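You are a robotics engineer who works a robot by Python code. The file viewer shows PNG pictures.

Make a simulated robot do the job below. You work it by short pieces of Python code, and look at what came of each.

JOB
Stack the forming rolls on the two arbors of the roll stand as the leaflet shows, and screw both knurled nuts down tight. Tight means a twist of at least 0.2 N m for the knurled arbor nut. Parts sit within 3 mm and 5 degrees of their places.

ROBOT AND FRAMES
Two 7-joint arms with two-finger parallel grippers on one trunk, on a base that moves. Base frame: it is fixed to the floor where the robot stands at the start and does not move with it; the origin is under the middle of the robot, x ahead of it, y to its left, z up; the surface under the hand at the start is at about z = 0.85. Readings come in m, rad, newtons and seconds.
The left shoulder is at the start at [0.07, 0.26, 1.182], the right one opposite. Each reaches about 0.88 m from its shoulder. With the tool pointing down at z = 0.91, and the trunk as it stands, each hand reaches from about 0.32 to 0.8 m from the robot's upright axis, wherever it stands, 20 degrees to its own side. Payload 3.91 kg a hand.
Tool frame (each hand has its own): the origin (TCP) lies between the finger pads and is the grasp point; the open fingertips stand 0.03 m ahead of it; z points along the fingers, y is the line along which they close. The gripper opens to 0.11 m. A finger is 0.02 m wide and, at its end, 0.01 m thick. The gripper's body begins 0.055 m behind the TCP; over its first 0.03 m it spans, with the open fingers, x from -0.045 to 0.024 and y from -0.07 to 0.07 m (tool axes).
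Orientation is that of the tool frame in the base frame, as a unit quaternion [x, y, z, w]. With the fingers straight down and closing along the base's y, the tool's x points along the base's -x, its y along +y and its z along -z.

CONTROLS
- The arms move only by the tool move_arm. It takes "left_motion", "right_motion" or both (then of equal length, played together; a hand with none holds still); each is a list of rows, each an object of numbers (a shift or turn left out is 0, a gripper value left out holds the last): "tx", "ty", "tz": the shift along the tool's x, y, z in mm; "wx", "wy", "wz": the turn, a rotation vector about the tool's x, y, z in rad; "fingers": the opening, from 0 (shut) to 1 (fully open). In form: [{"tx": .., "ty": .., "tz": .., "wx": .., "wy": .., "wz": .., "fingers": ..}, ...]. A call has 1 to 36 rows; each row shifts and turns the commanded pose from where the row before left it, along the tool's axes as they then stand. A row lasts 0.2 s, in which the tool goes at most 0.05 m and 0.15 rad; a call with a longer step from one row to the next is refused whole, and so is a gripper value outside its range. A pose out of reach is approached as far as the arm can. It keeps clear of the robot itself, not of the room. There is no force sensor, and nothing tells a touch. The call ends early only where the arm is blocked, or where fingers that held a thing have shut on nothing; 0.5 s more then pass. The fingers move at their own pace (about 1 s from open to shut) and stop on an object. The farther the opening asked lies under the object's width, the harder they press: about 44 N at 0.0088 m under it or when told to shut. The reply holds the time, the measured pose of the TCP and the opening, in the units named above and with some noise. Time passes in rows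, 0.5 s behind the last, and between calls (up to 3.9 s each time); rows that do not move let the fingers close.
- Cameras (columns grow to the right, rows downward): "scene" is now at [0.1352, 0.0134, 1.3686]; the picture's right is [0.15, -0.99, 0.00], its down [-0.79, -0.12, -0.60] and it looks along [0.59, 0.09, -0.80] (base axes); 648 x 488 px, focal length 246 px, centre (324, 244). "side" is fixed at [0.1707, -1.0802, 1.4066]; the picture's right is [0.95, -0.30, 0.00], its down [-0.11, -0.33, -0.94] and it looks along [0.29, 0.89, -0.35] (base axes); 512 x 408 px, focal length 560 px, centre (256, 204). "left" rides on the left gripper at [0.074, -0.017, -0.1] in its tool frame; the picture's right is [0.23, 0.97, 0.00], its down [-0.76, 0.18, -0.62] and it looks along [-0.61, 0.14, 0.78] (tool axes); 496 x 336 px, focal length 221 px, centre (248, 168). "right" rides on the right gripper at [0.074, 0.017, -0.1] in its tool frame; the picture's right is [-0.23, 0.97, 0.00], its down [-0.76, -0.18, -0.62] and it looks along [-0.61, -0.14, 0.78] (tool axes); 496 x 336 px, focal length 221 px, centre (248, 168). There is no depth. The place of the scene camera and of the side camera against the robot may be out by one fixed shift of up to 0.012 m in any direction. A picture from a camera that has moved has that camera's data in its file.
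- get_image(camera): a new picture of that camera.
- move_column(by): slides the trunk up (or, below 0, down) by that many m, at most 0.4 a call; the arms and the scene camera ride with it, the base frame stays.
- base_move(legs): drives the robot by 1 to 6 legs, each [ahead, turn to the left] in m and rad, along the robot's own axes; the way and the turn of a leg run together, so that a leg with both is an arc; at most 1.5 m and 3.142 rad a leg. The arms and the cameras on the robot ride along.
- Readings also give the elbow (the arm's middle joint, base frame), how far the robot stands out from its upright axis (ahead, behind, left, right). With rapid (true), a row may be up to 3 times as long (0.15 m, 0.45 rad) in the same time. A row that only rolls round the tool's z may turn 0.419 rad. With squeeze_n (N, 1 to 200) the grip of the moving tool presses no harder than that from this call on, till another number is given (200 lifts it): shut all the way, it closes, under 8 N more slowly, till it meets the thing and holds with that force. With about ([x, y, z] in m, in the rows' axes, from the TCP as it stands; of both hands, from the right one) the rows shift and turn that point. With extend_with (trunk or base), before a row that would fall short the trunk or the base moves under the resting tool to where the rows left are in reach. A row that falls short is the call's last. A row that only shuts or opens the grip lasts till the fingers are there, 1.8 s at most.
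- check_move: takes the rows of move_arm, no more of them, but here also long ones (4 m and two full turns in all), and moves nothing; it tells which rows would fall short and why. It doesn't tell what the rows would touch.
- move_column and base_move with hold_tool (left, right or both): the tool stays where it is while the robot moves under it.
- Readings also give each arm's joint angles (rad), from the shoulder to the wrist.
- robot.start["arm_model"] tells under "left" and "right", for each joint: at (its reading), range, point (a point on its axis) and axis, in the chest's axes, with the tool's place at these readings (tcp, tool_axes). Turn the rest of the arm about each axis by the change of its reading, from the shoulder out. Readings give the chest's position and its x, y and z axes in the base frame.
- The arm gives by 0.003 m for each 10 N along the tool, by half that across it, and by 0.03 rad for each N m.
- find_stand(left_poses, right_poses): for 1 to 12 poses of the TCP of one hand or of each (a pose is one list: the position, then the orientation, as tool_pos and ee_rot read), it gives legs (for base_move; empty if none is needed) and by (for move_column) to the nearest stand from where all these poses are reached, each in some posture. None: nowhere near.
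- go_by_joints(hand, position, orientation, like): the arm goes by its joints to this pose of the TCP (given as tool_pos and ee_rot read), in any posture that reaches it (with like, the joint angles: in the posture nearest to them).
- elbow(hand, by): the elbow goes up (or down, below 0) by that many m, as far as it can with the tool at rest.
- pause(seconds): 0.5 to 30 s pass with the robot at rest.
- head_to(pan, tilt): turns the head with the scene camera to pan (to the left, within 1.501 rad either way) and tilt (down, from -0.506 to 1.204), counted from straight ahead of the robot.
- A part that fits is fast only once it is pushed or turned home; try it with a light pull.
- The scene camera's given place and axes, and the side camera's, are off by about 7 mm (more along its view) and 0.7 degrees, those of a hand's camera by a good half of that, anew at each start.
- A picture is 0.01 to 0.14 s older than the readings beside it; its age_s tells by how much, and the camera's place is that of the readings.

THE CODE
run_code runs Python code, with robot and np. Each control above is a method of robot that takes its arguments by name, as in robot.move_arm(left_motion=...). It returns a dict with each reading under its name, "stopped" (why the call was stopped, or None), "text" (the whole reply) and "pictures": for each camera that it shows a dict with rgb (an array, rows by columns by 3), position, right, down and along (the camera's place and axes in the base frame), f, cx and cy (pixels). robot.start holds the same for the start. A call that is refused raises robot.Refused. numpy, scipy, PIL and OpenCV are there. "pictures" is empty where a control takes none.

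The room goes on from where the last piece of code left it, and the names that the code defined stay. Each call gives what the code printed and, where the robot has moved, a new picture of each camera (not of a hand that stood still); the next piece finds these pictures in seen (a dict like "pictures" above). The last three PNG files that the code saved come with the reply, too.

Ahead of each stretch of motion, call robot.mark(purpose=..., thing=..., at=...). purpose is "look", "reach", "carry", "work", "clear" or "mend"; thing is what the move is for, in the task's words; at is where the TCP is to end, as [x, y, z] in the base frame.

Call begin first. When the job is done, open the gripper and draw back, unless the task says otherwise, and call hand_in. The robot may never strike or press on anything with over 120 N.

Request:
begin()

```text
The code runs in /workdir/runs/start0.
time_s: 0.0
left_tool_pos: [0.4857, 0.4063, 1.1721]
left_ee_rot: [0.0, 1.0, 0.0, 0.0]
left_finger_gap: 0.1099
left_joint angles: [-0.447, 2.555, 0.459, 1.737, -1.147, 0.792, 2.377]
left_elbow: [0.2377, 0.4569, 1.4587]
right_tool_pos: [0.3831, -0.048, 1.2017]
right_ee_rot: [0.0, 1.0, 0.0, 0.0]
right_finger_gap: 0.11
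right_joint angles: [2.334, 0.175, -1.525, 1.904, -1.459, 0.764, -2.92]
right_elbow: [0.3428, -0.2938, 1.4444]
trunk travel left (down, up): [-0.692, 0.248]
robot x, y, heading: [-0.0029, 0.0015, -0.001]
stands out: [0.54, 0.284, 0.54, 0.354]
chest position: [0.0007, -0.0002, 1.1818]
chest axes: [[1.0, 0.0, -0.0002], [0.0, 1.0, -0.0001], [0.0002, 0.0001, 1.0]]
head pan, tilt: [0.154, 0.929]
at 0 s; pictures: scene, right, left, side
```

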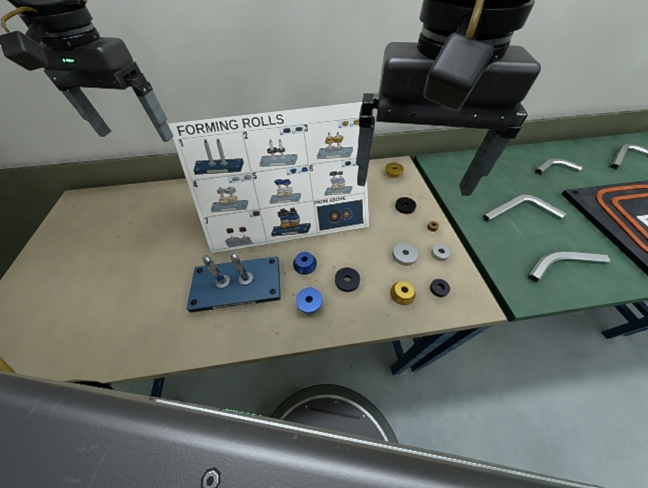

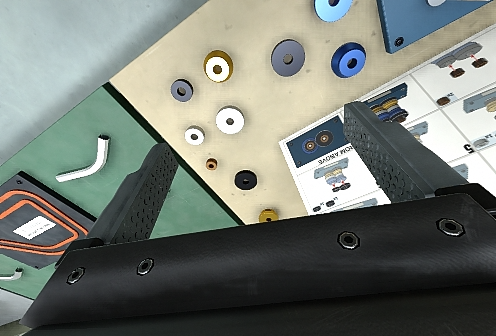

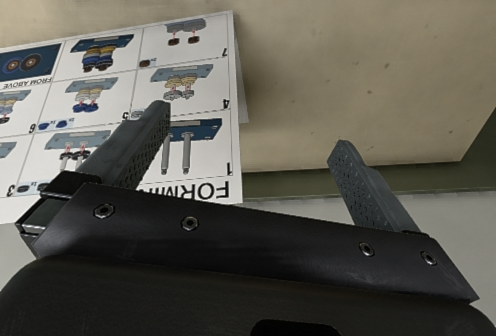

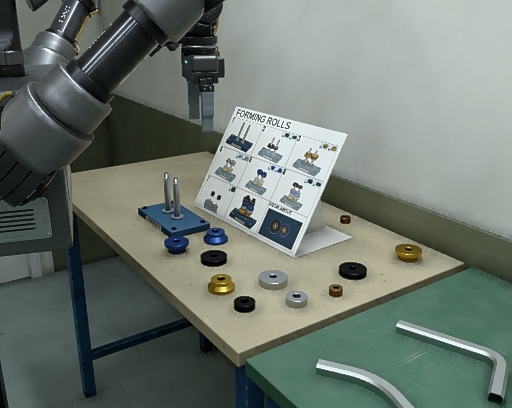

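```python
from PIL import Image
import cv2
print(robot.start.keys())
print(robot.start['arm_model'])
P=robot.start['pictures']
for k,v in P.items():
    print(k,{a:b for a,b in v.items() if a!='rgb'})
def crop(p,box,s,name):
    im=Image.fromarray(p['rgb'] if isinstance(p,dict) else p).crop(box)
    im=im.resize((int(im.width*s),int(im.height*s)),Image.LANCZOS); im.save(name)
crop(P['scene'],(160,95,390,265),6,'a.png')
crop(P['scene'],(170,140,470,330),5,'b.png')
crop(P['side'],(120,90,440,330),5,'c.png')
```

```text
dict_keys(['stopped', 'text', 'time_s', 'left_tool_pos', 'left_ee_rot', 'left_finger_gap', 'left_joint angles', 'left_elbow', 'right_tool_pos', 'right_ee_rot', 'right_finger_gap', 'right_joint angles', 'right_elbow', 'trunk travel left (down, up)', 'robot x, y, heading', 'stands out', 'chest position', 'chest axes', 'head pan, tilt', 'pictures', 'arm_model'])
{'left': {'at': [-0.4475, 2.55446, 0.45955, 1.7373, -1.1472, 0.79325, 2.37801], 'range': [[-1.15192, 2.96706], [-0.40143, 2.56563], [-2.56563, 2.56563], [0.03491, 2.51327], [-1.46608, 1.46608], [-2.00713, 2.00713], [-3.00197, 3.00197]], 'point': [[0.0698, 0.1876, 0.0001], [0.0698, 0.26, 0.0001], [0.1107, 0.3229, 0.0853], [0.2345, 0.4581, 0.279], [0.4456, 0.3674, 0.2342], [0.4855, 0.4056, 0.1798], [0.4855, 0.4056, 0.1248]], 'axis': [[0.0, -1.0, -0.0001], [0.9016, 0.0001, -0.4326], [-0.3601, -0.5539, -0.7507], [0.1852, 0.7462, -0.6394], [-0.5067, -0.4851, -0.7127], [-0.6915, 0.7224, -0.0001], [-0.0002, -0.0001, 1.0]], 'slides': [False, False, False, False, False, False, False], 'tcp': [0.4855, 0.4056, -0.0102], 'tool_axes': [[-1.0, 0.0001, -0.0002], [0.0001, 1.0, 0.0001], [0.0002, 0.0001, -1.0]]}, 'right': {'at': [2.33263, 0.17418, -1.52612, 1.90468, -1.45997, 0.76445, -2.91976], 'range': [[-1.15192, 2.96706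], [-0.40143, 2.56563], [-2.56563, 2.56563], [0.03491, 2.51327], [-1.46608, 1.46608], [-2.00713, 2.00713], [-3.00197, 3.00197]], 'point': [[0.0698, -0.188, 0.0001], [0.0698, -0.2603, 0.0], [0.1507, -0.28, 0.0772], [0.3423, -0.2954, 0.262], [0.3307, -0.0616, 0.2651], [0.383, -0.0497, 0.2092], [0.383, -0.0497, 0.1542]], 'axis': [[0.0, -1.0, -0.0001], [0.6904, 0.0001, -0.7234], [0.7125, -0.1734, 0.6799], [-0.6953, -0.0441, 0.7173], [0.7041, 0.1586, 0.6922], [-0.2204, 0.9754, 0.0006], [-0.0001, 0.0007, -1.0]], 'slides': [False, False, False, False, False, False, False], 'tcp': [0.383, -0.0496, 0.0192], 'tool_axes': [[-1.0, -0.0003, 0.0001], [-0.0003, 1.0, 0.0007], [-0.0001, 0.0007, -1.0]]}}
scene {'position': array([0.1352, 0.0134, 1.3686]), 'right': array([ 1.526e-01, -9.883e-01,  1.000e-04]), 'down': array([-0.7919, -0.1224, -0.5983]), 'along': array([ 0.5913,  0.0912, -0.8013]), 'f': 245.7, 'cx': 324.0, 'cy': 244.0, 'age_s': 0.037}
right {'position': array([ 0.3091, -0.0324,  1.3013]), 'right': array([ 2.283e-01,  9.736e-01, -8.000e-04]), 'down': array([ 0.7612, -0.178 ,  0.6237]), 'along': array([ 0.6071, -0.143 , -0.7817]), 'f': 220.6, 'cx': 248.0, 'cy': 168.0, 'age_s': 0.021}
left {'position': array([0.4117, 0.3882, 1.273 ]), 'right': array([-2.275e-01,  9.738e-01,  6.000e-04]), 'down': array([0.7623, 0.1777, 0.6224]), 'along': array([ 0.6059,  0.1421, -0.7826]), 'f': 220.6, 'cx': 248.0, 'cy': 168.0, 'age_s': 0.032}
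side {'position': array([ 0.1707, -1.0802,  1.4066]), 'right': array([ 0.9525, -0.3045,  0.    ]), 'down': array([-0.1063, -0.3324, -0.9371]), 'along': array([ 0.2854,  0.8926, -0.3489]), 'f': 560.5, 'cx': 256.0, 'cy': 204.0, 'age_s': 0.018}
at 0 s; pictures: a.png, b.png, c.png
```

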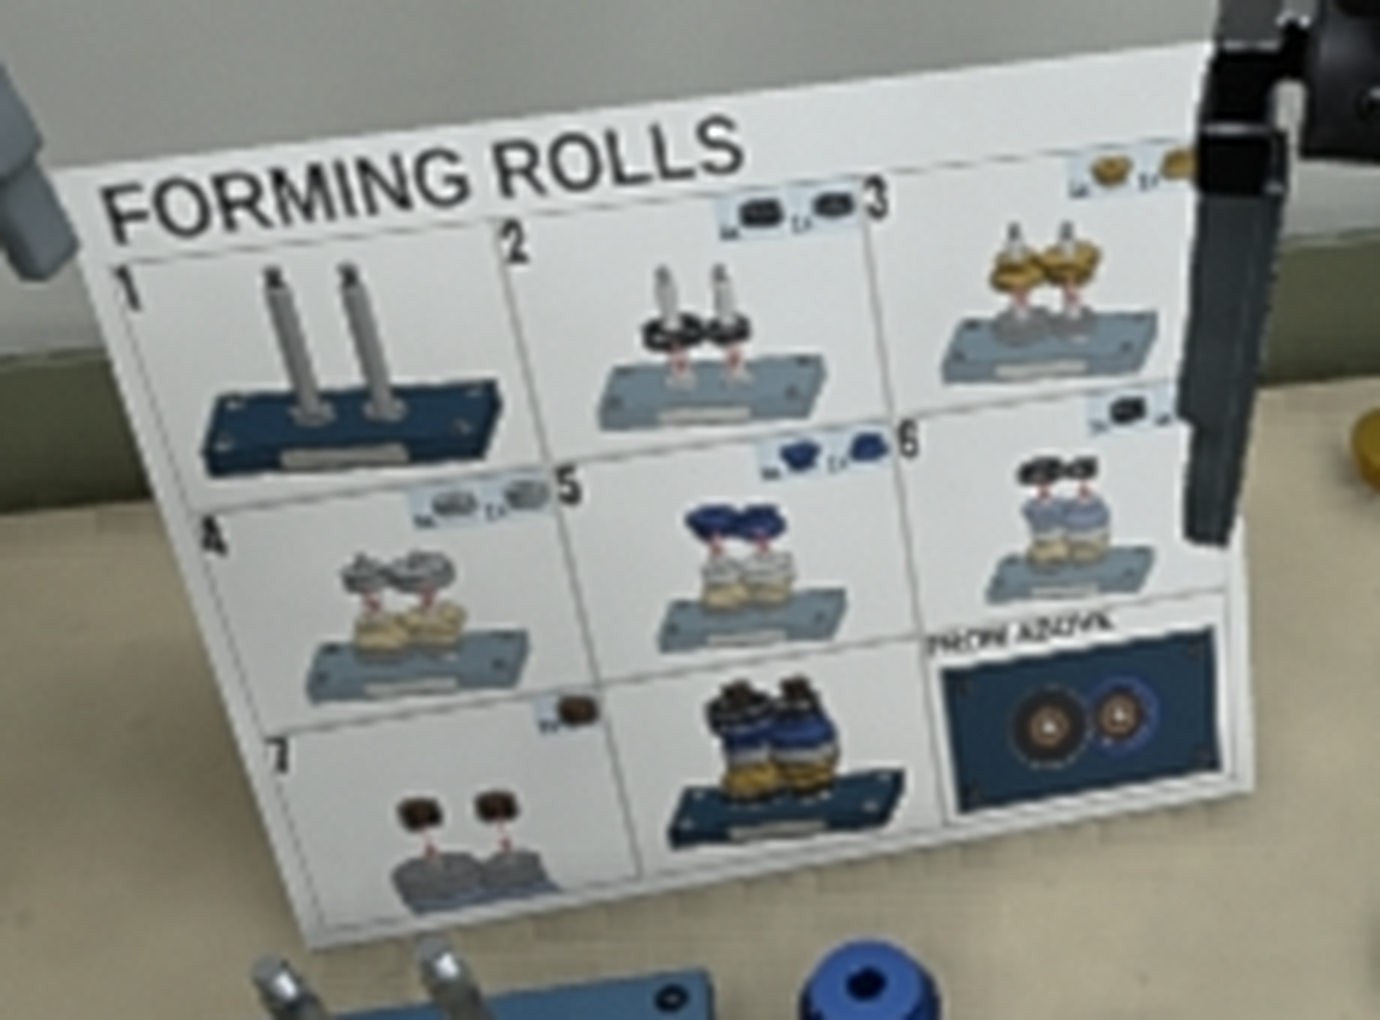

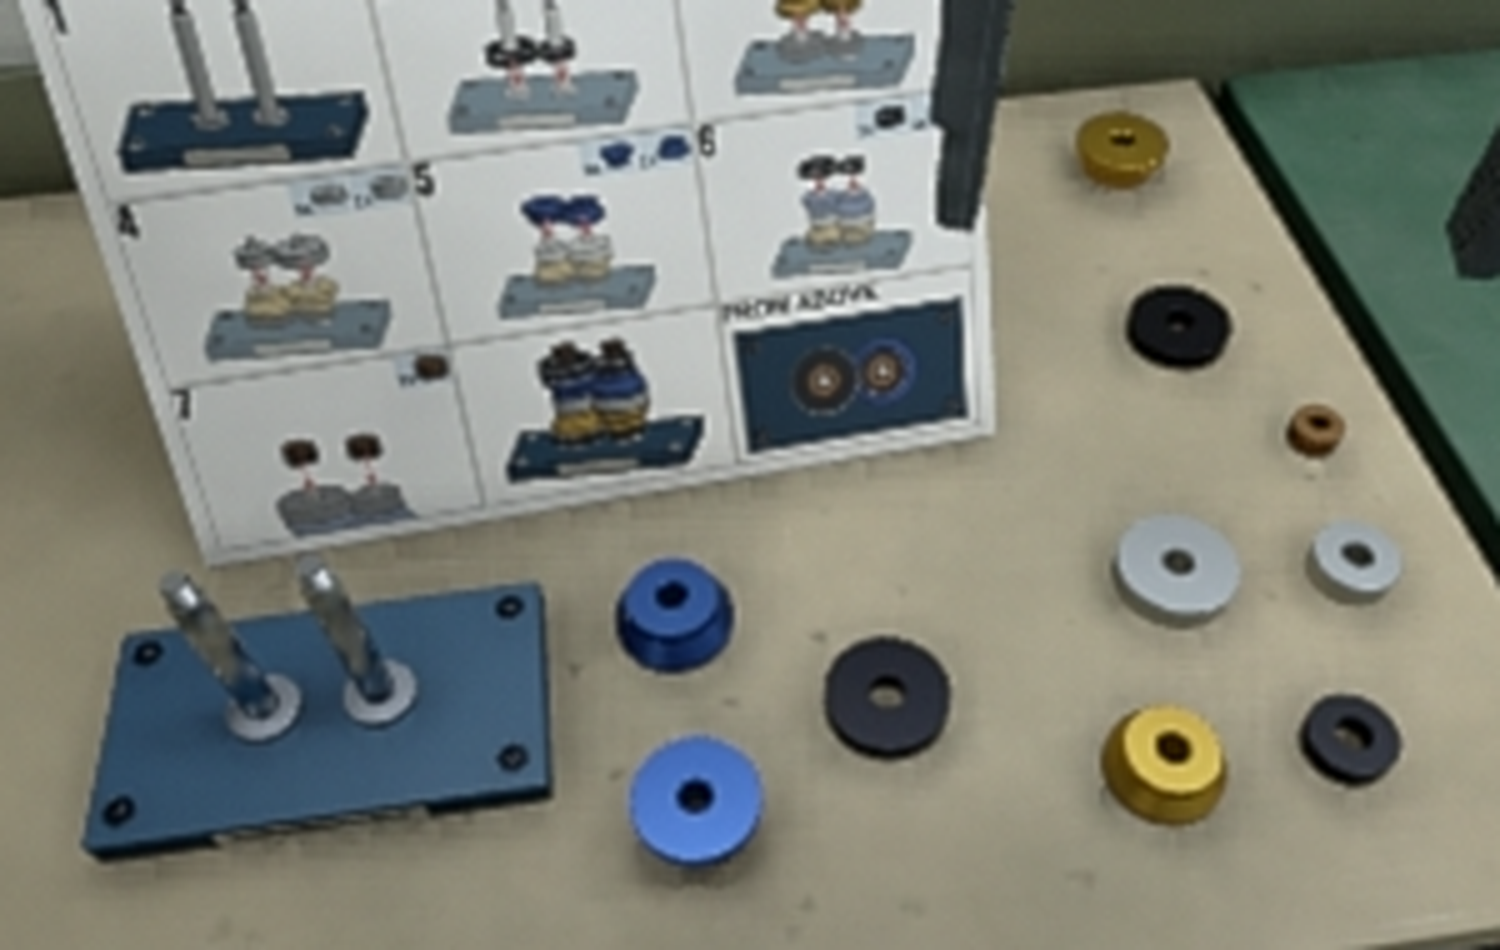

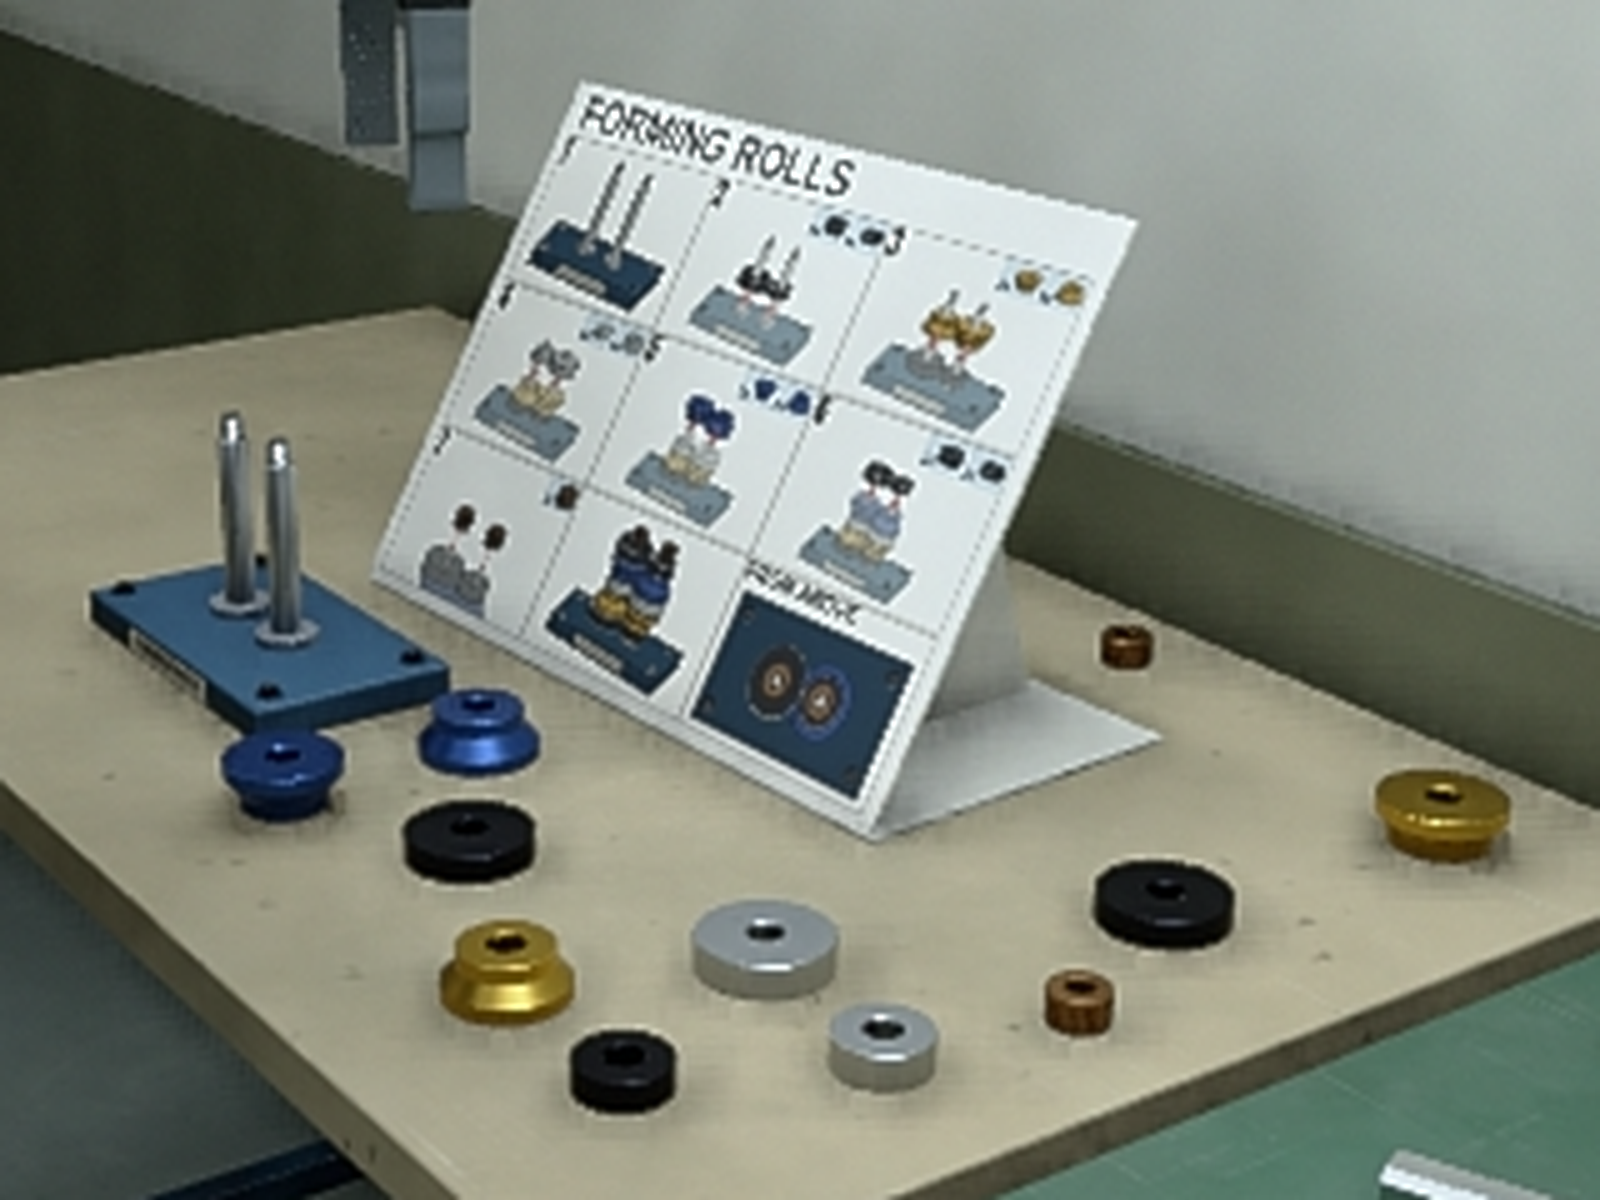

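```python
def avg(cam,n=6):
    ims=[];
    for i in range(n):
        r=robot.get_image(camera=cam); p=r['pictures'][cam]; ims.append(p['rgb'].astype(float))
    q=dict(p); q['rgb']=np.clip(np.mean(ims,0),0,255).astype(np.uint8); q['std']=np.std(ims,0).mean()
    return q,r
A={}
for c in ['scene','side','left','right']:
    A[c],r=avg(c,5); print(c,A[c]['std'],A[c]['position'],A[c]['along'])
print(r['text'])
crop(np.ascontiguousarray(A['left']['rgb'][::-1,::-1]),(236,100,496,336),6,'a.png')
crop(np.ascontiguousarray(A['right']['rgb'][::-1,::-1]),(0,100,360,336),4.4,'b.png')
crop(A['side'],(0,0,512,408),3,'c.png')
```

```text
scene 0.6394194562497488 [0.1352 0.0134 1.3686] [ 0.5913  0.0912 -0.8013]
side 0.656689191905082 [ 0.1707 -1.0802  1.4066] [ 0.2854  0.8926 -0.3489]
left 3.154840906970359 [0.4117 0.3882 1.273 ] [ 0.6059  0.1421 -0.7826]
right 3.580462119284895 [ 0.3091 -0.0324  1.3013] [ 0.6071 -0.143  -0.7817]
taken
at 0 s; pictures: a.png, b.png, c.png
```

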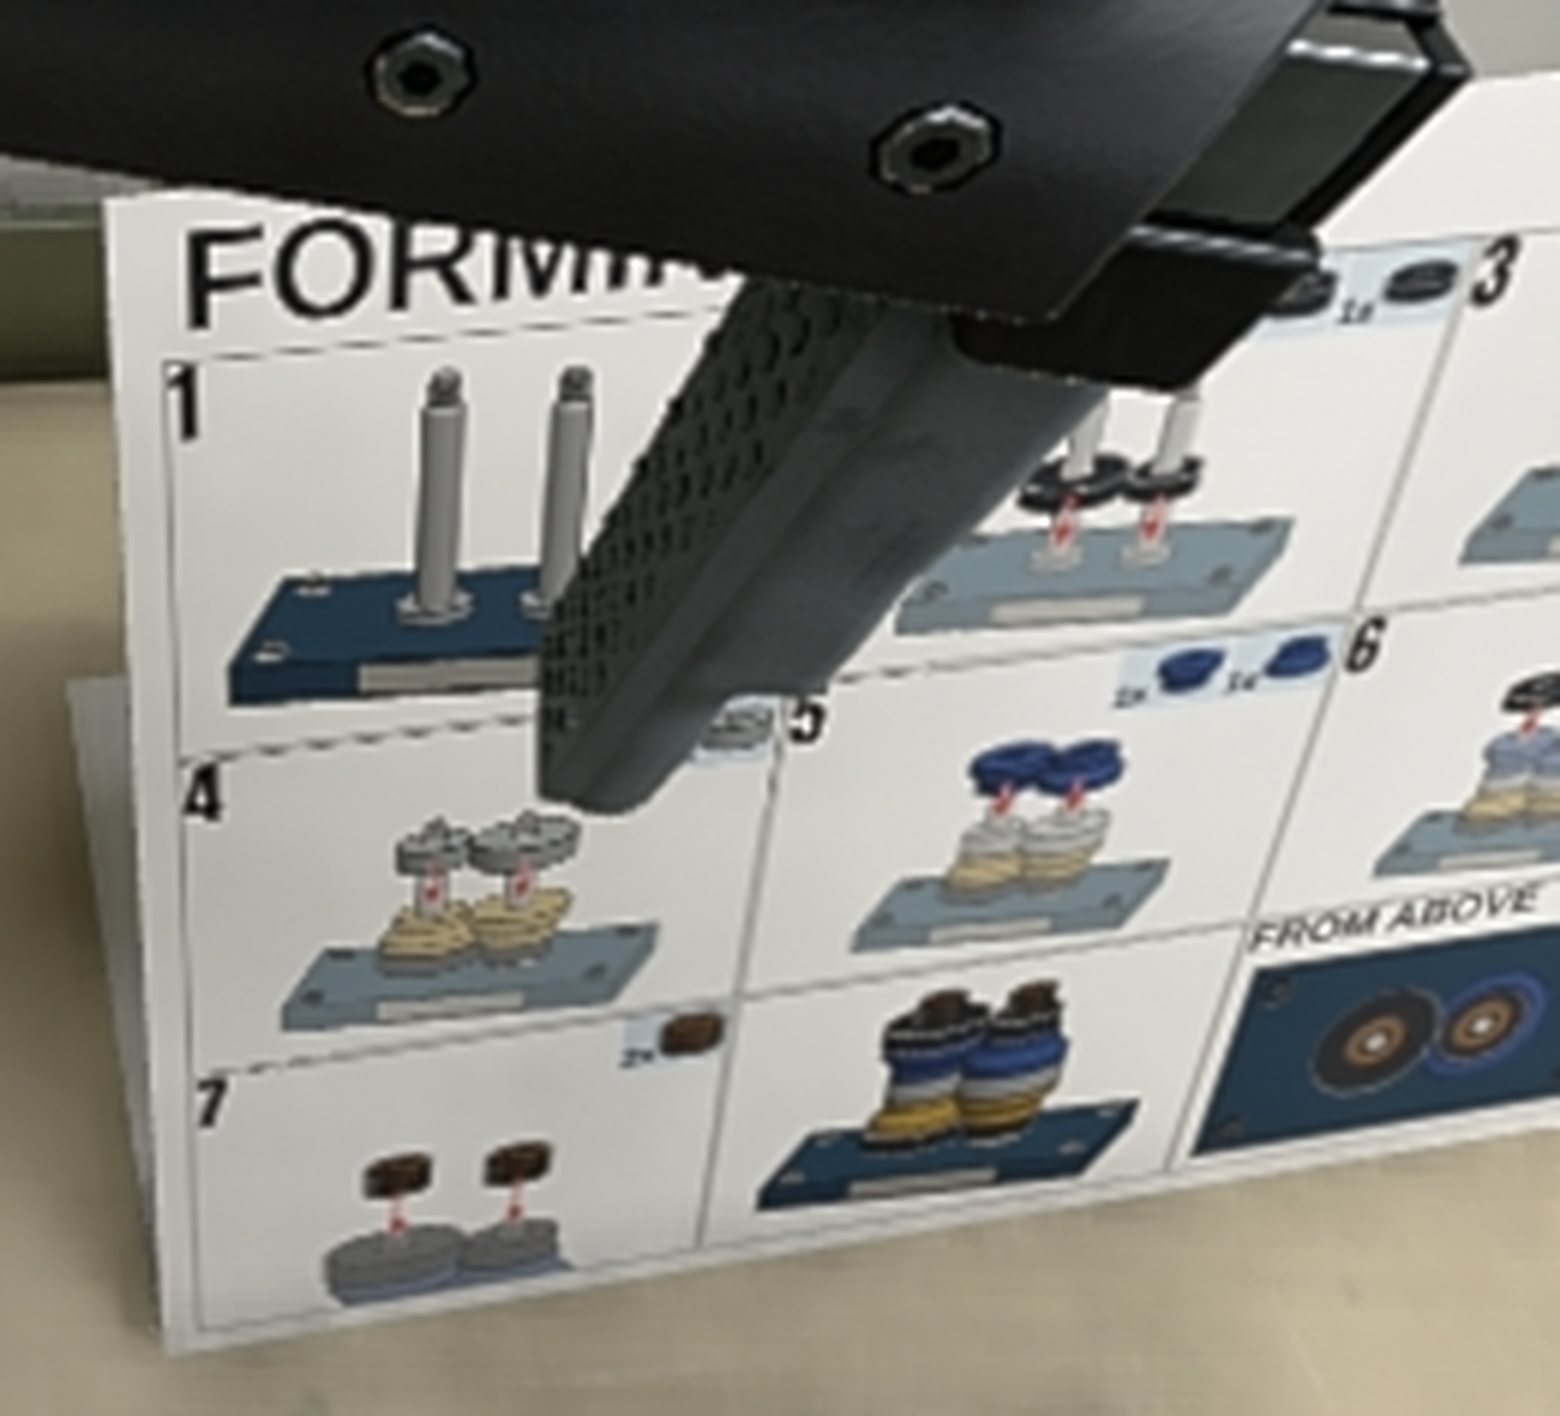

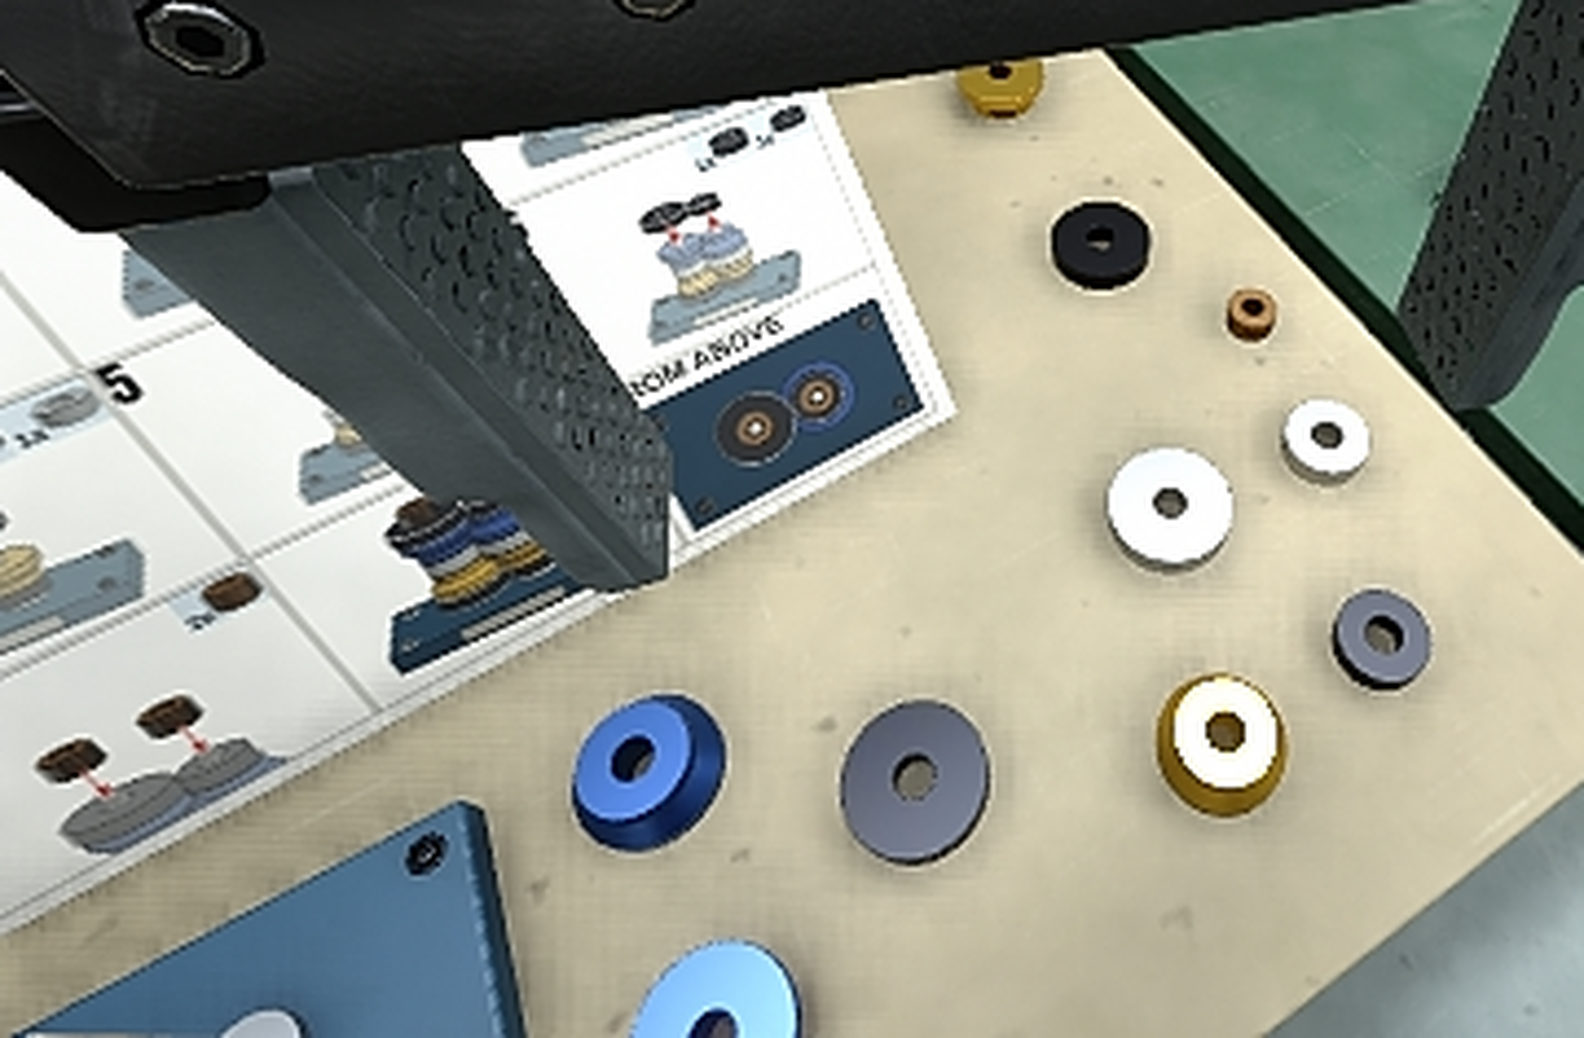

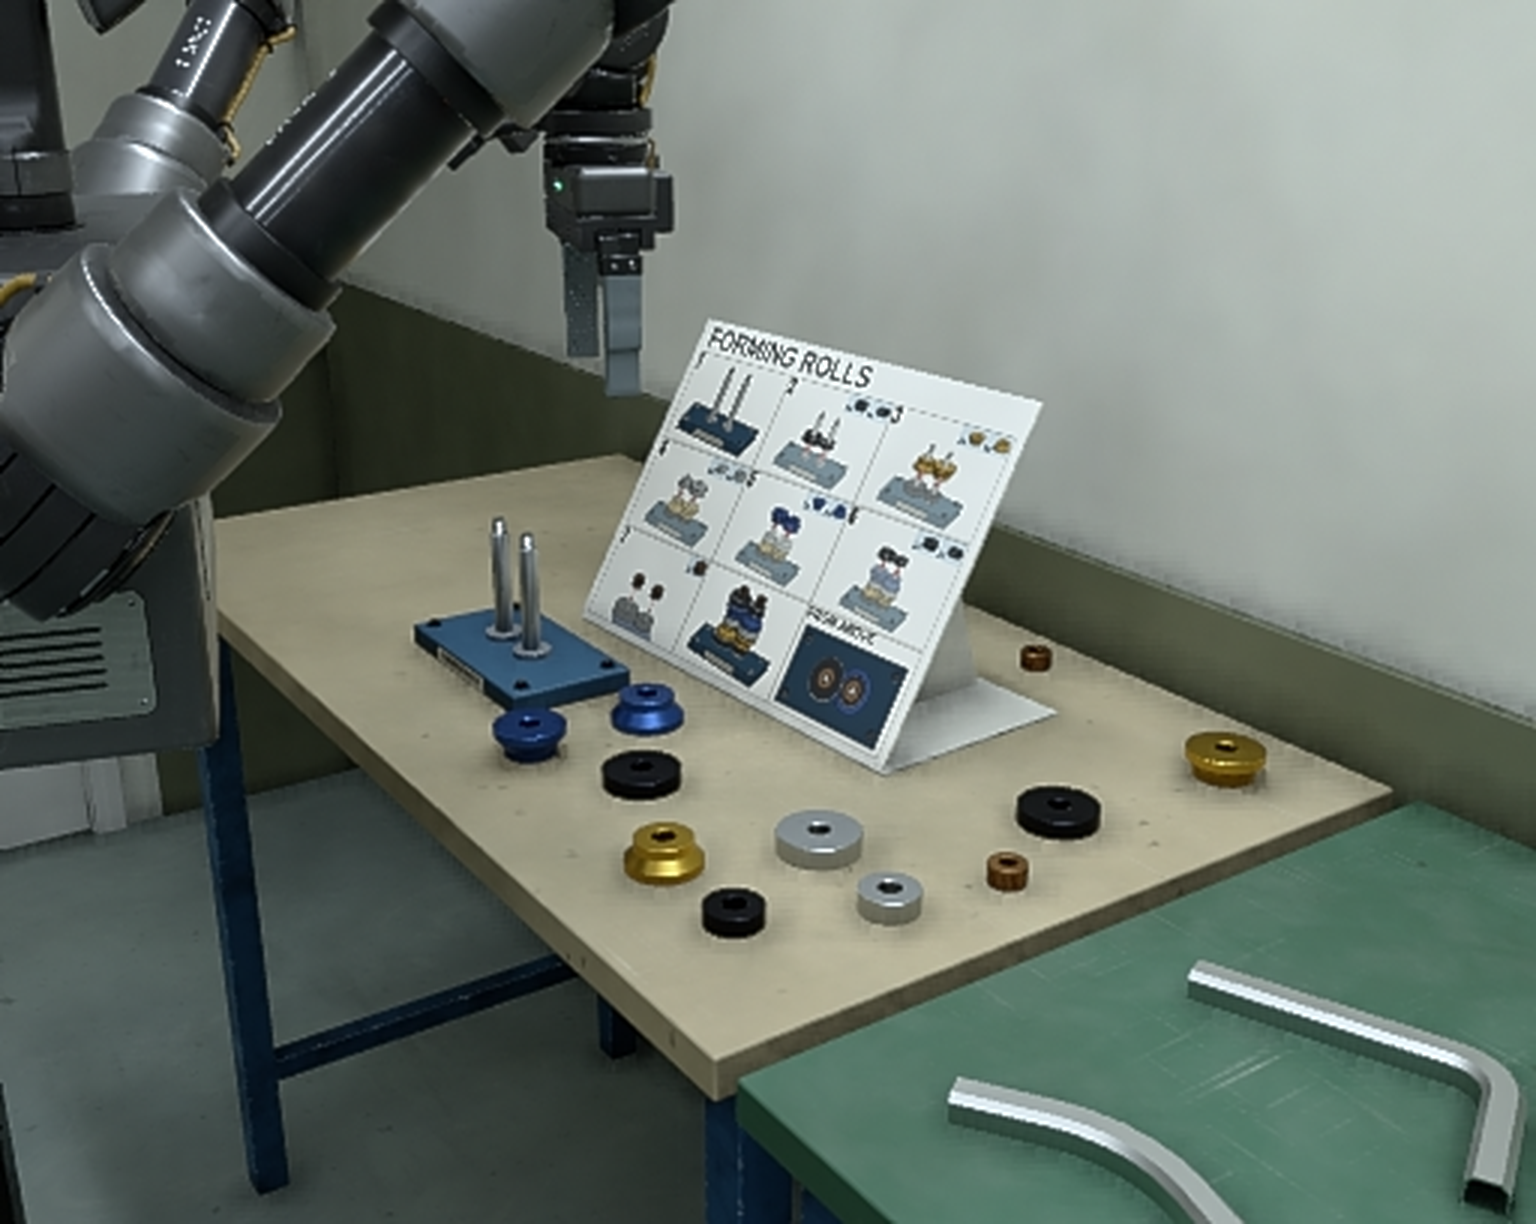

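```python
np.set_printoptions(precision=4,suppress=True,linewidth=150)
def ray(p,u,v):
    d=np.array(p['along'])+np.array(p['right'])*(u-p['cx'])/p['f']+np.array(p['down'])*(v-p['cy'])/p['f']
    return np.array(p['position']),d/np.linalg.norm(d)
def onz(p,u,v,z):
    o,d=ray(p,u,v); return o+d*(z-o[2])/d[2]
def proj(p,X):
    X=np.atleast_2d(X)-np.array(p['position']); zc=X@np.array(p['along'])
    return np.c_[p['cx']+p['f']*(X@np.array(p['right']))/zc,p['cy']+p['f']*(X@np.array(p['down']))/zc]
def tri(obs):
    M=np.zeros((3,3));b=np.zeros(3)
    for p,u,v in obs:
        o,d=ray(p,u,v); Q=np.eye(3)-np.outer(d,d); M+=Q;b+=Q@o
    X=np.linalg.solve(M,b)
    return X,[ (proj(p,X)[0]-[u,v]).round(1) for p,u,v in obs]
sc=lambda x,y:(A['scene'],170+x/5,140+y/5)
sc6=lambda x,y:(A['scene'],160+x/6,95+y/6)
sd=lambda x,y:(A['side'],120+x/5,90+y/5)
rt=lambda x,y:(A['right'],496-x/4.4,336-(100+y/4.4))
lt=lambda x,y:(A['left'],496-(236+x/6),336-(100+y/6))
pts={'blueWideDown':[sc(672,594),sd(479,704),rt(634,758)],
'blueWideUp':[sc(695,795),sd(283,752)],
'blackL1':[sc(886,690),sd(469,825),rt(914,776)],
'goldWideDown':[sc(1173,747),sd(507,942),rt(1224,731)],
'blackS1':[sc(1353,733),sd(624,1054),rt(1383,634)],
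'silverL':[sc(1179,561),sd(764,931),rt(1169,502)],
'silverS':[sc(1357,554),sd(883,1028),rt(1326,435)],
'nut1':[sc(1319,422),sd(1080,987),rt(1252,306)],
'blackL2':[sc(1180,320),sd(1164,888),rt(1101,237)],
'goldWideUp':[sc(1122,139),sd(1443,794),rt(1000,72)],
'arbL':[sc(178,584),sd(232,414)],
'arbR':[sc(314,568),sd(278,441)],
'leafBL':[sc(208,565),sd(371,581),lt(165,1355)],
'leafBR':[sc(995,432),sd(877,841),rt(958,412)],
'leafTL':[sd(582,81),lt(104,200)],
'tabFR':[sc(1198,80),rt(1100,47),(A['side'],1392/3,790/3)],
'tabNR':[(A['scene'],507,319.5),(A['side'],718/3,1062/3)],
'boltFR':[sc(510,606),sd(412,654),rt(425,853)],
'boltNR':[sc(512,757),sd(268,689)],
'boltNL':[sc(118,810),sd(123,586)],
}
for k,o in pts.items(): print(k,*tri(o))
for k,o in {'nut2':sd(1127,633),'leafFoot':sd(1162,737),'leafFoot2':sd(1028,680),'tabFL':sd(437,306)}.items(): print(k,onz(*o,0.85),onz(*o,0.87))
print(onz(*lt(68,683),0.85))
```

```text
blueWideDown [0.4482 0.115  0.8824] [array([-2.6, -1.9]), array([-1.8,  0.4]), array([-4.8,  1.8])]
blueWideUp [0.3487 0.0779 0.8858] [array([ 0.2, -2. ]), array([-1.6,  0.9])]
blackL1 [0.418  0.009  0.8716] [array([-2.6, -1.9]), array([-1.6,  0.5]), array([-3.8,  1.2])]
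goldWideDown [ 0.4036 -0.1173  0.8801] [array([-2.9, -1.7]), array([-1.5,  0.7]), array([-3.4,  0.9])]
blackS1 [ 0.4277 -0.2002  0.871 ] [array([-2.8, -1.6]), array([-1.2,  0.8]), array([-3. ,  0.5])]
silverL [ 0.51   -0.1259  0.8726] [array([-2.9, -1.3]), array([-0.7,  0.4]), array([-3.3,  0.2])]
silverS [ 0.5276 -0.2135  0.8725] [array([-2.8, -1.2]), array([-0.5,  0.5]), array([-3. ,  0.1])]
nut1 [ 0.6147 -0.2047  0.8716] [array([-2.7, -1.1]), array([0. , 0.1]), array([-2.9, -0.3])]
blackL2 [ 0.6861 -0.1349  0.8698] [array([-2.4, -1.3]), array([-0.2,  0.2]), array([-2.8, -0.4])]
goldWideUp [ 0.8407 -0.102   0.8782] [array([-2.3, -1. ]), array([ 0.2, -0.5]), array([-2.8, -0.7])]
arbL [0.3619 0.2745 0.9846] [array([ 0.5, -3.2]), array([-1.9,  1.3])]
arbR [0.377  0.2269 0.9835] [array([ 0.4, -2.9]), array([-1.8,  1.3])]
leafBL [0.4456 0.3626 0.8513] [array([-3.8, -0.8]), array([-2.,  2.]), array([-5.4,  4.5])]
leafBR [ 0.5946 -0.0341  0.8575] [array([-2.5, -1.3]), array([-1.1,  0.6]), array([-3.2,  0.6])]
leafTL [0.5902 0.423  1.113 ] [array([-1.2,  1.4]), array([-1. ,  4.8])]
tabFR [ 0.9259 -0.1744  0.8542] [array([1.6, 3.9]), array([2.9, 6.7]), array([-3.7,  3.4])]
tabNR [ 0.3766 -0.34    0.8594] [array([-0.1, -1.2]), array([-1.3,  0.8])]
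boltFR [0.4318 0.1899 0.8811] [array([-2.6, -2.3]), array([-2. ,  0.3]), array([-5.9,  2.1])]
boltNR [0.3558 0.16   0.8825] [array([ 0.3, -2.1]), array([-1.7,  0.9])]
boltNL [0.3063 0.3157 0.885 ] [array([ 0.6, -2.4]), array([-1.7,  0.8])]
nut2 [0.825  0.1784 0.85  ] [0.8015 0.1331 0.87  ]
leafFoot [0.7798 0.048  0.85  ] [0.7579 0.0075 0.87  ]
leafFoot2 [0.7472 0.1346 0.85  ] [0.7265 0.0909 0.87  ]
tabFL [0.6252 0.9493 0.85  ] [0.6089 0.8764 0.87  ]
[0.619  0.4384 0.85  ]
at 0 s; pictures: none, as the robot has not moved
```

```python
def ortho(p,z=0.855,x0=0.0,x1=1.05,y0=-0.45,y1=1.05,res=0.002):
    xs=np.arange(x1,x0,-res); ys=np.arange(y1,y0,-res)
    X,Y=np.meshgrid(xs,ys,indexing='ij')
    W=np.c_[X.ravel(),Y.ravel(),np.full(X.size,z)]
    uv=proj(p,W); zc=(W-p['position'])@p['along']; uv[zc<0.01]=-10
    uv=uv.reshape(X.shape+(2,)).astype(np.float32)-0.5
    return cv2.remap(p['rgb'],uv[...,0],uv[...,1],cv2.INTER_CUBIC)
o=[ortho(A[c]) for c in ['scene','side','left','right']]
Image.fromarray(np.vstack([np.hstack(o[:2]),np.hstack(o[2:])])).save('a.png')
crop(A['scene'],(0,0,648,488),2.4,'b.png')
crop(np.ascontiguousarray(A['left']['rgb'][::-1,::-1]),(0,0,496,336),3,'c.png')
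```

```text
at 0 s; pictures: a.png, b.png, c.png
```

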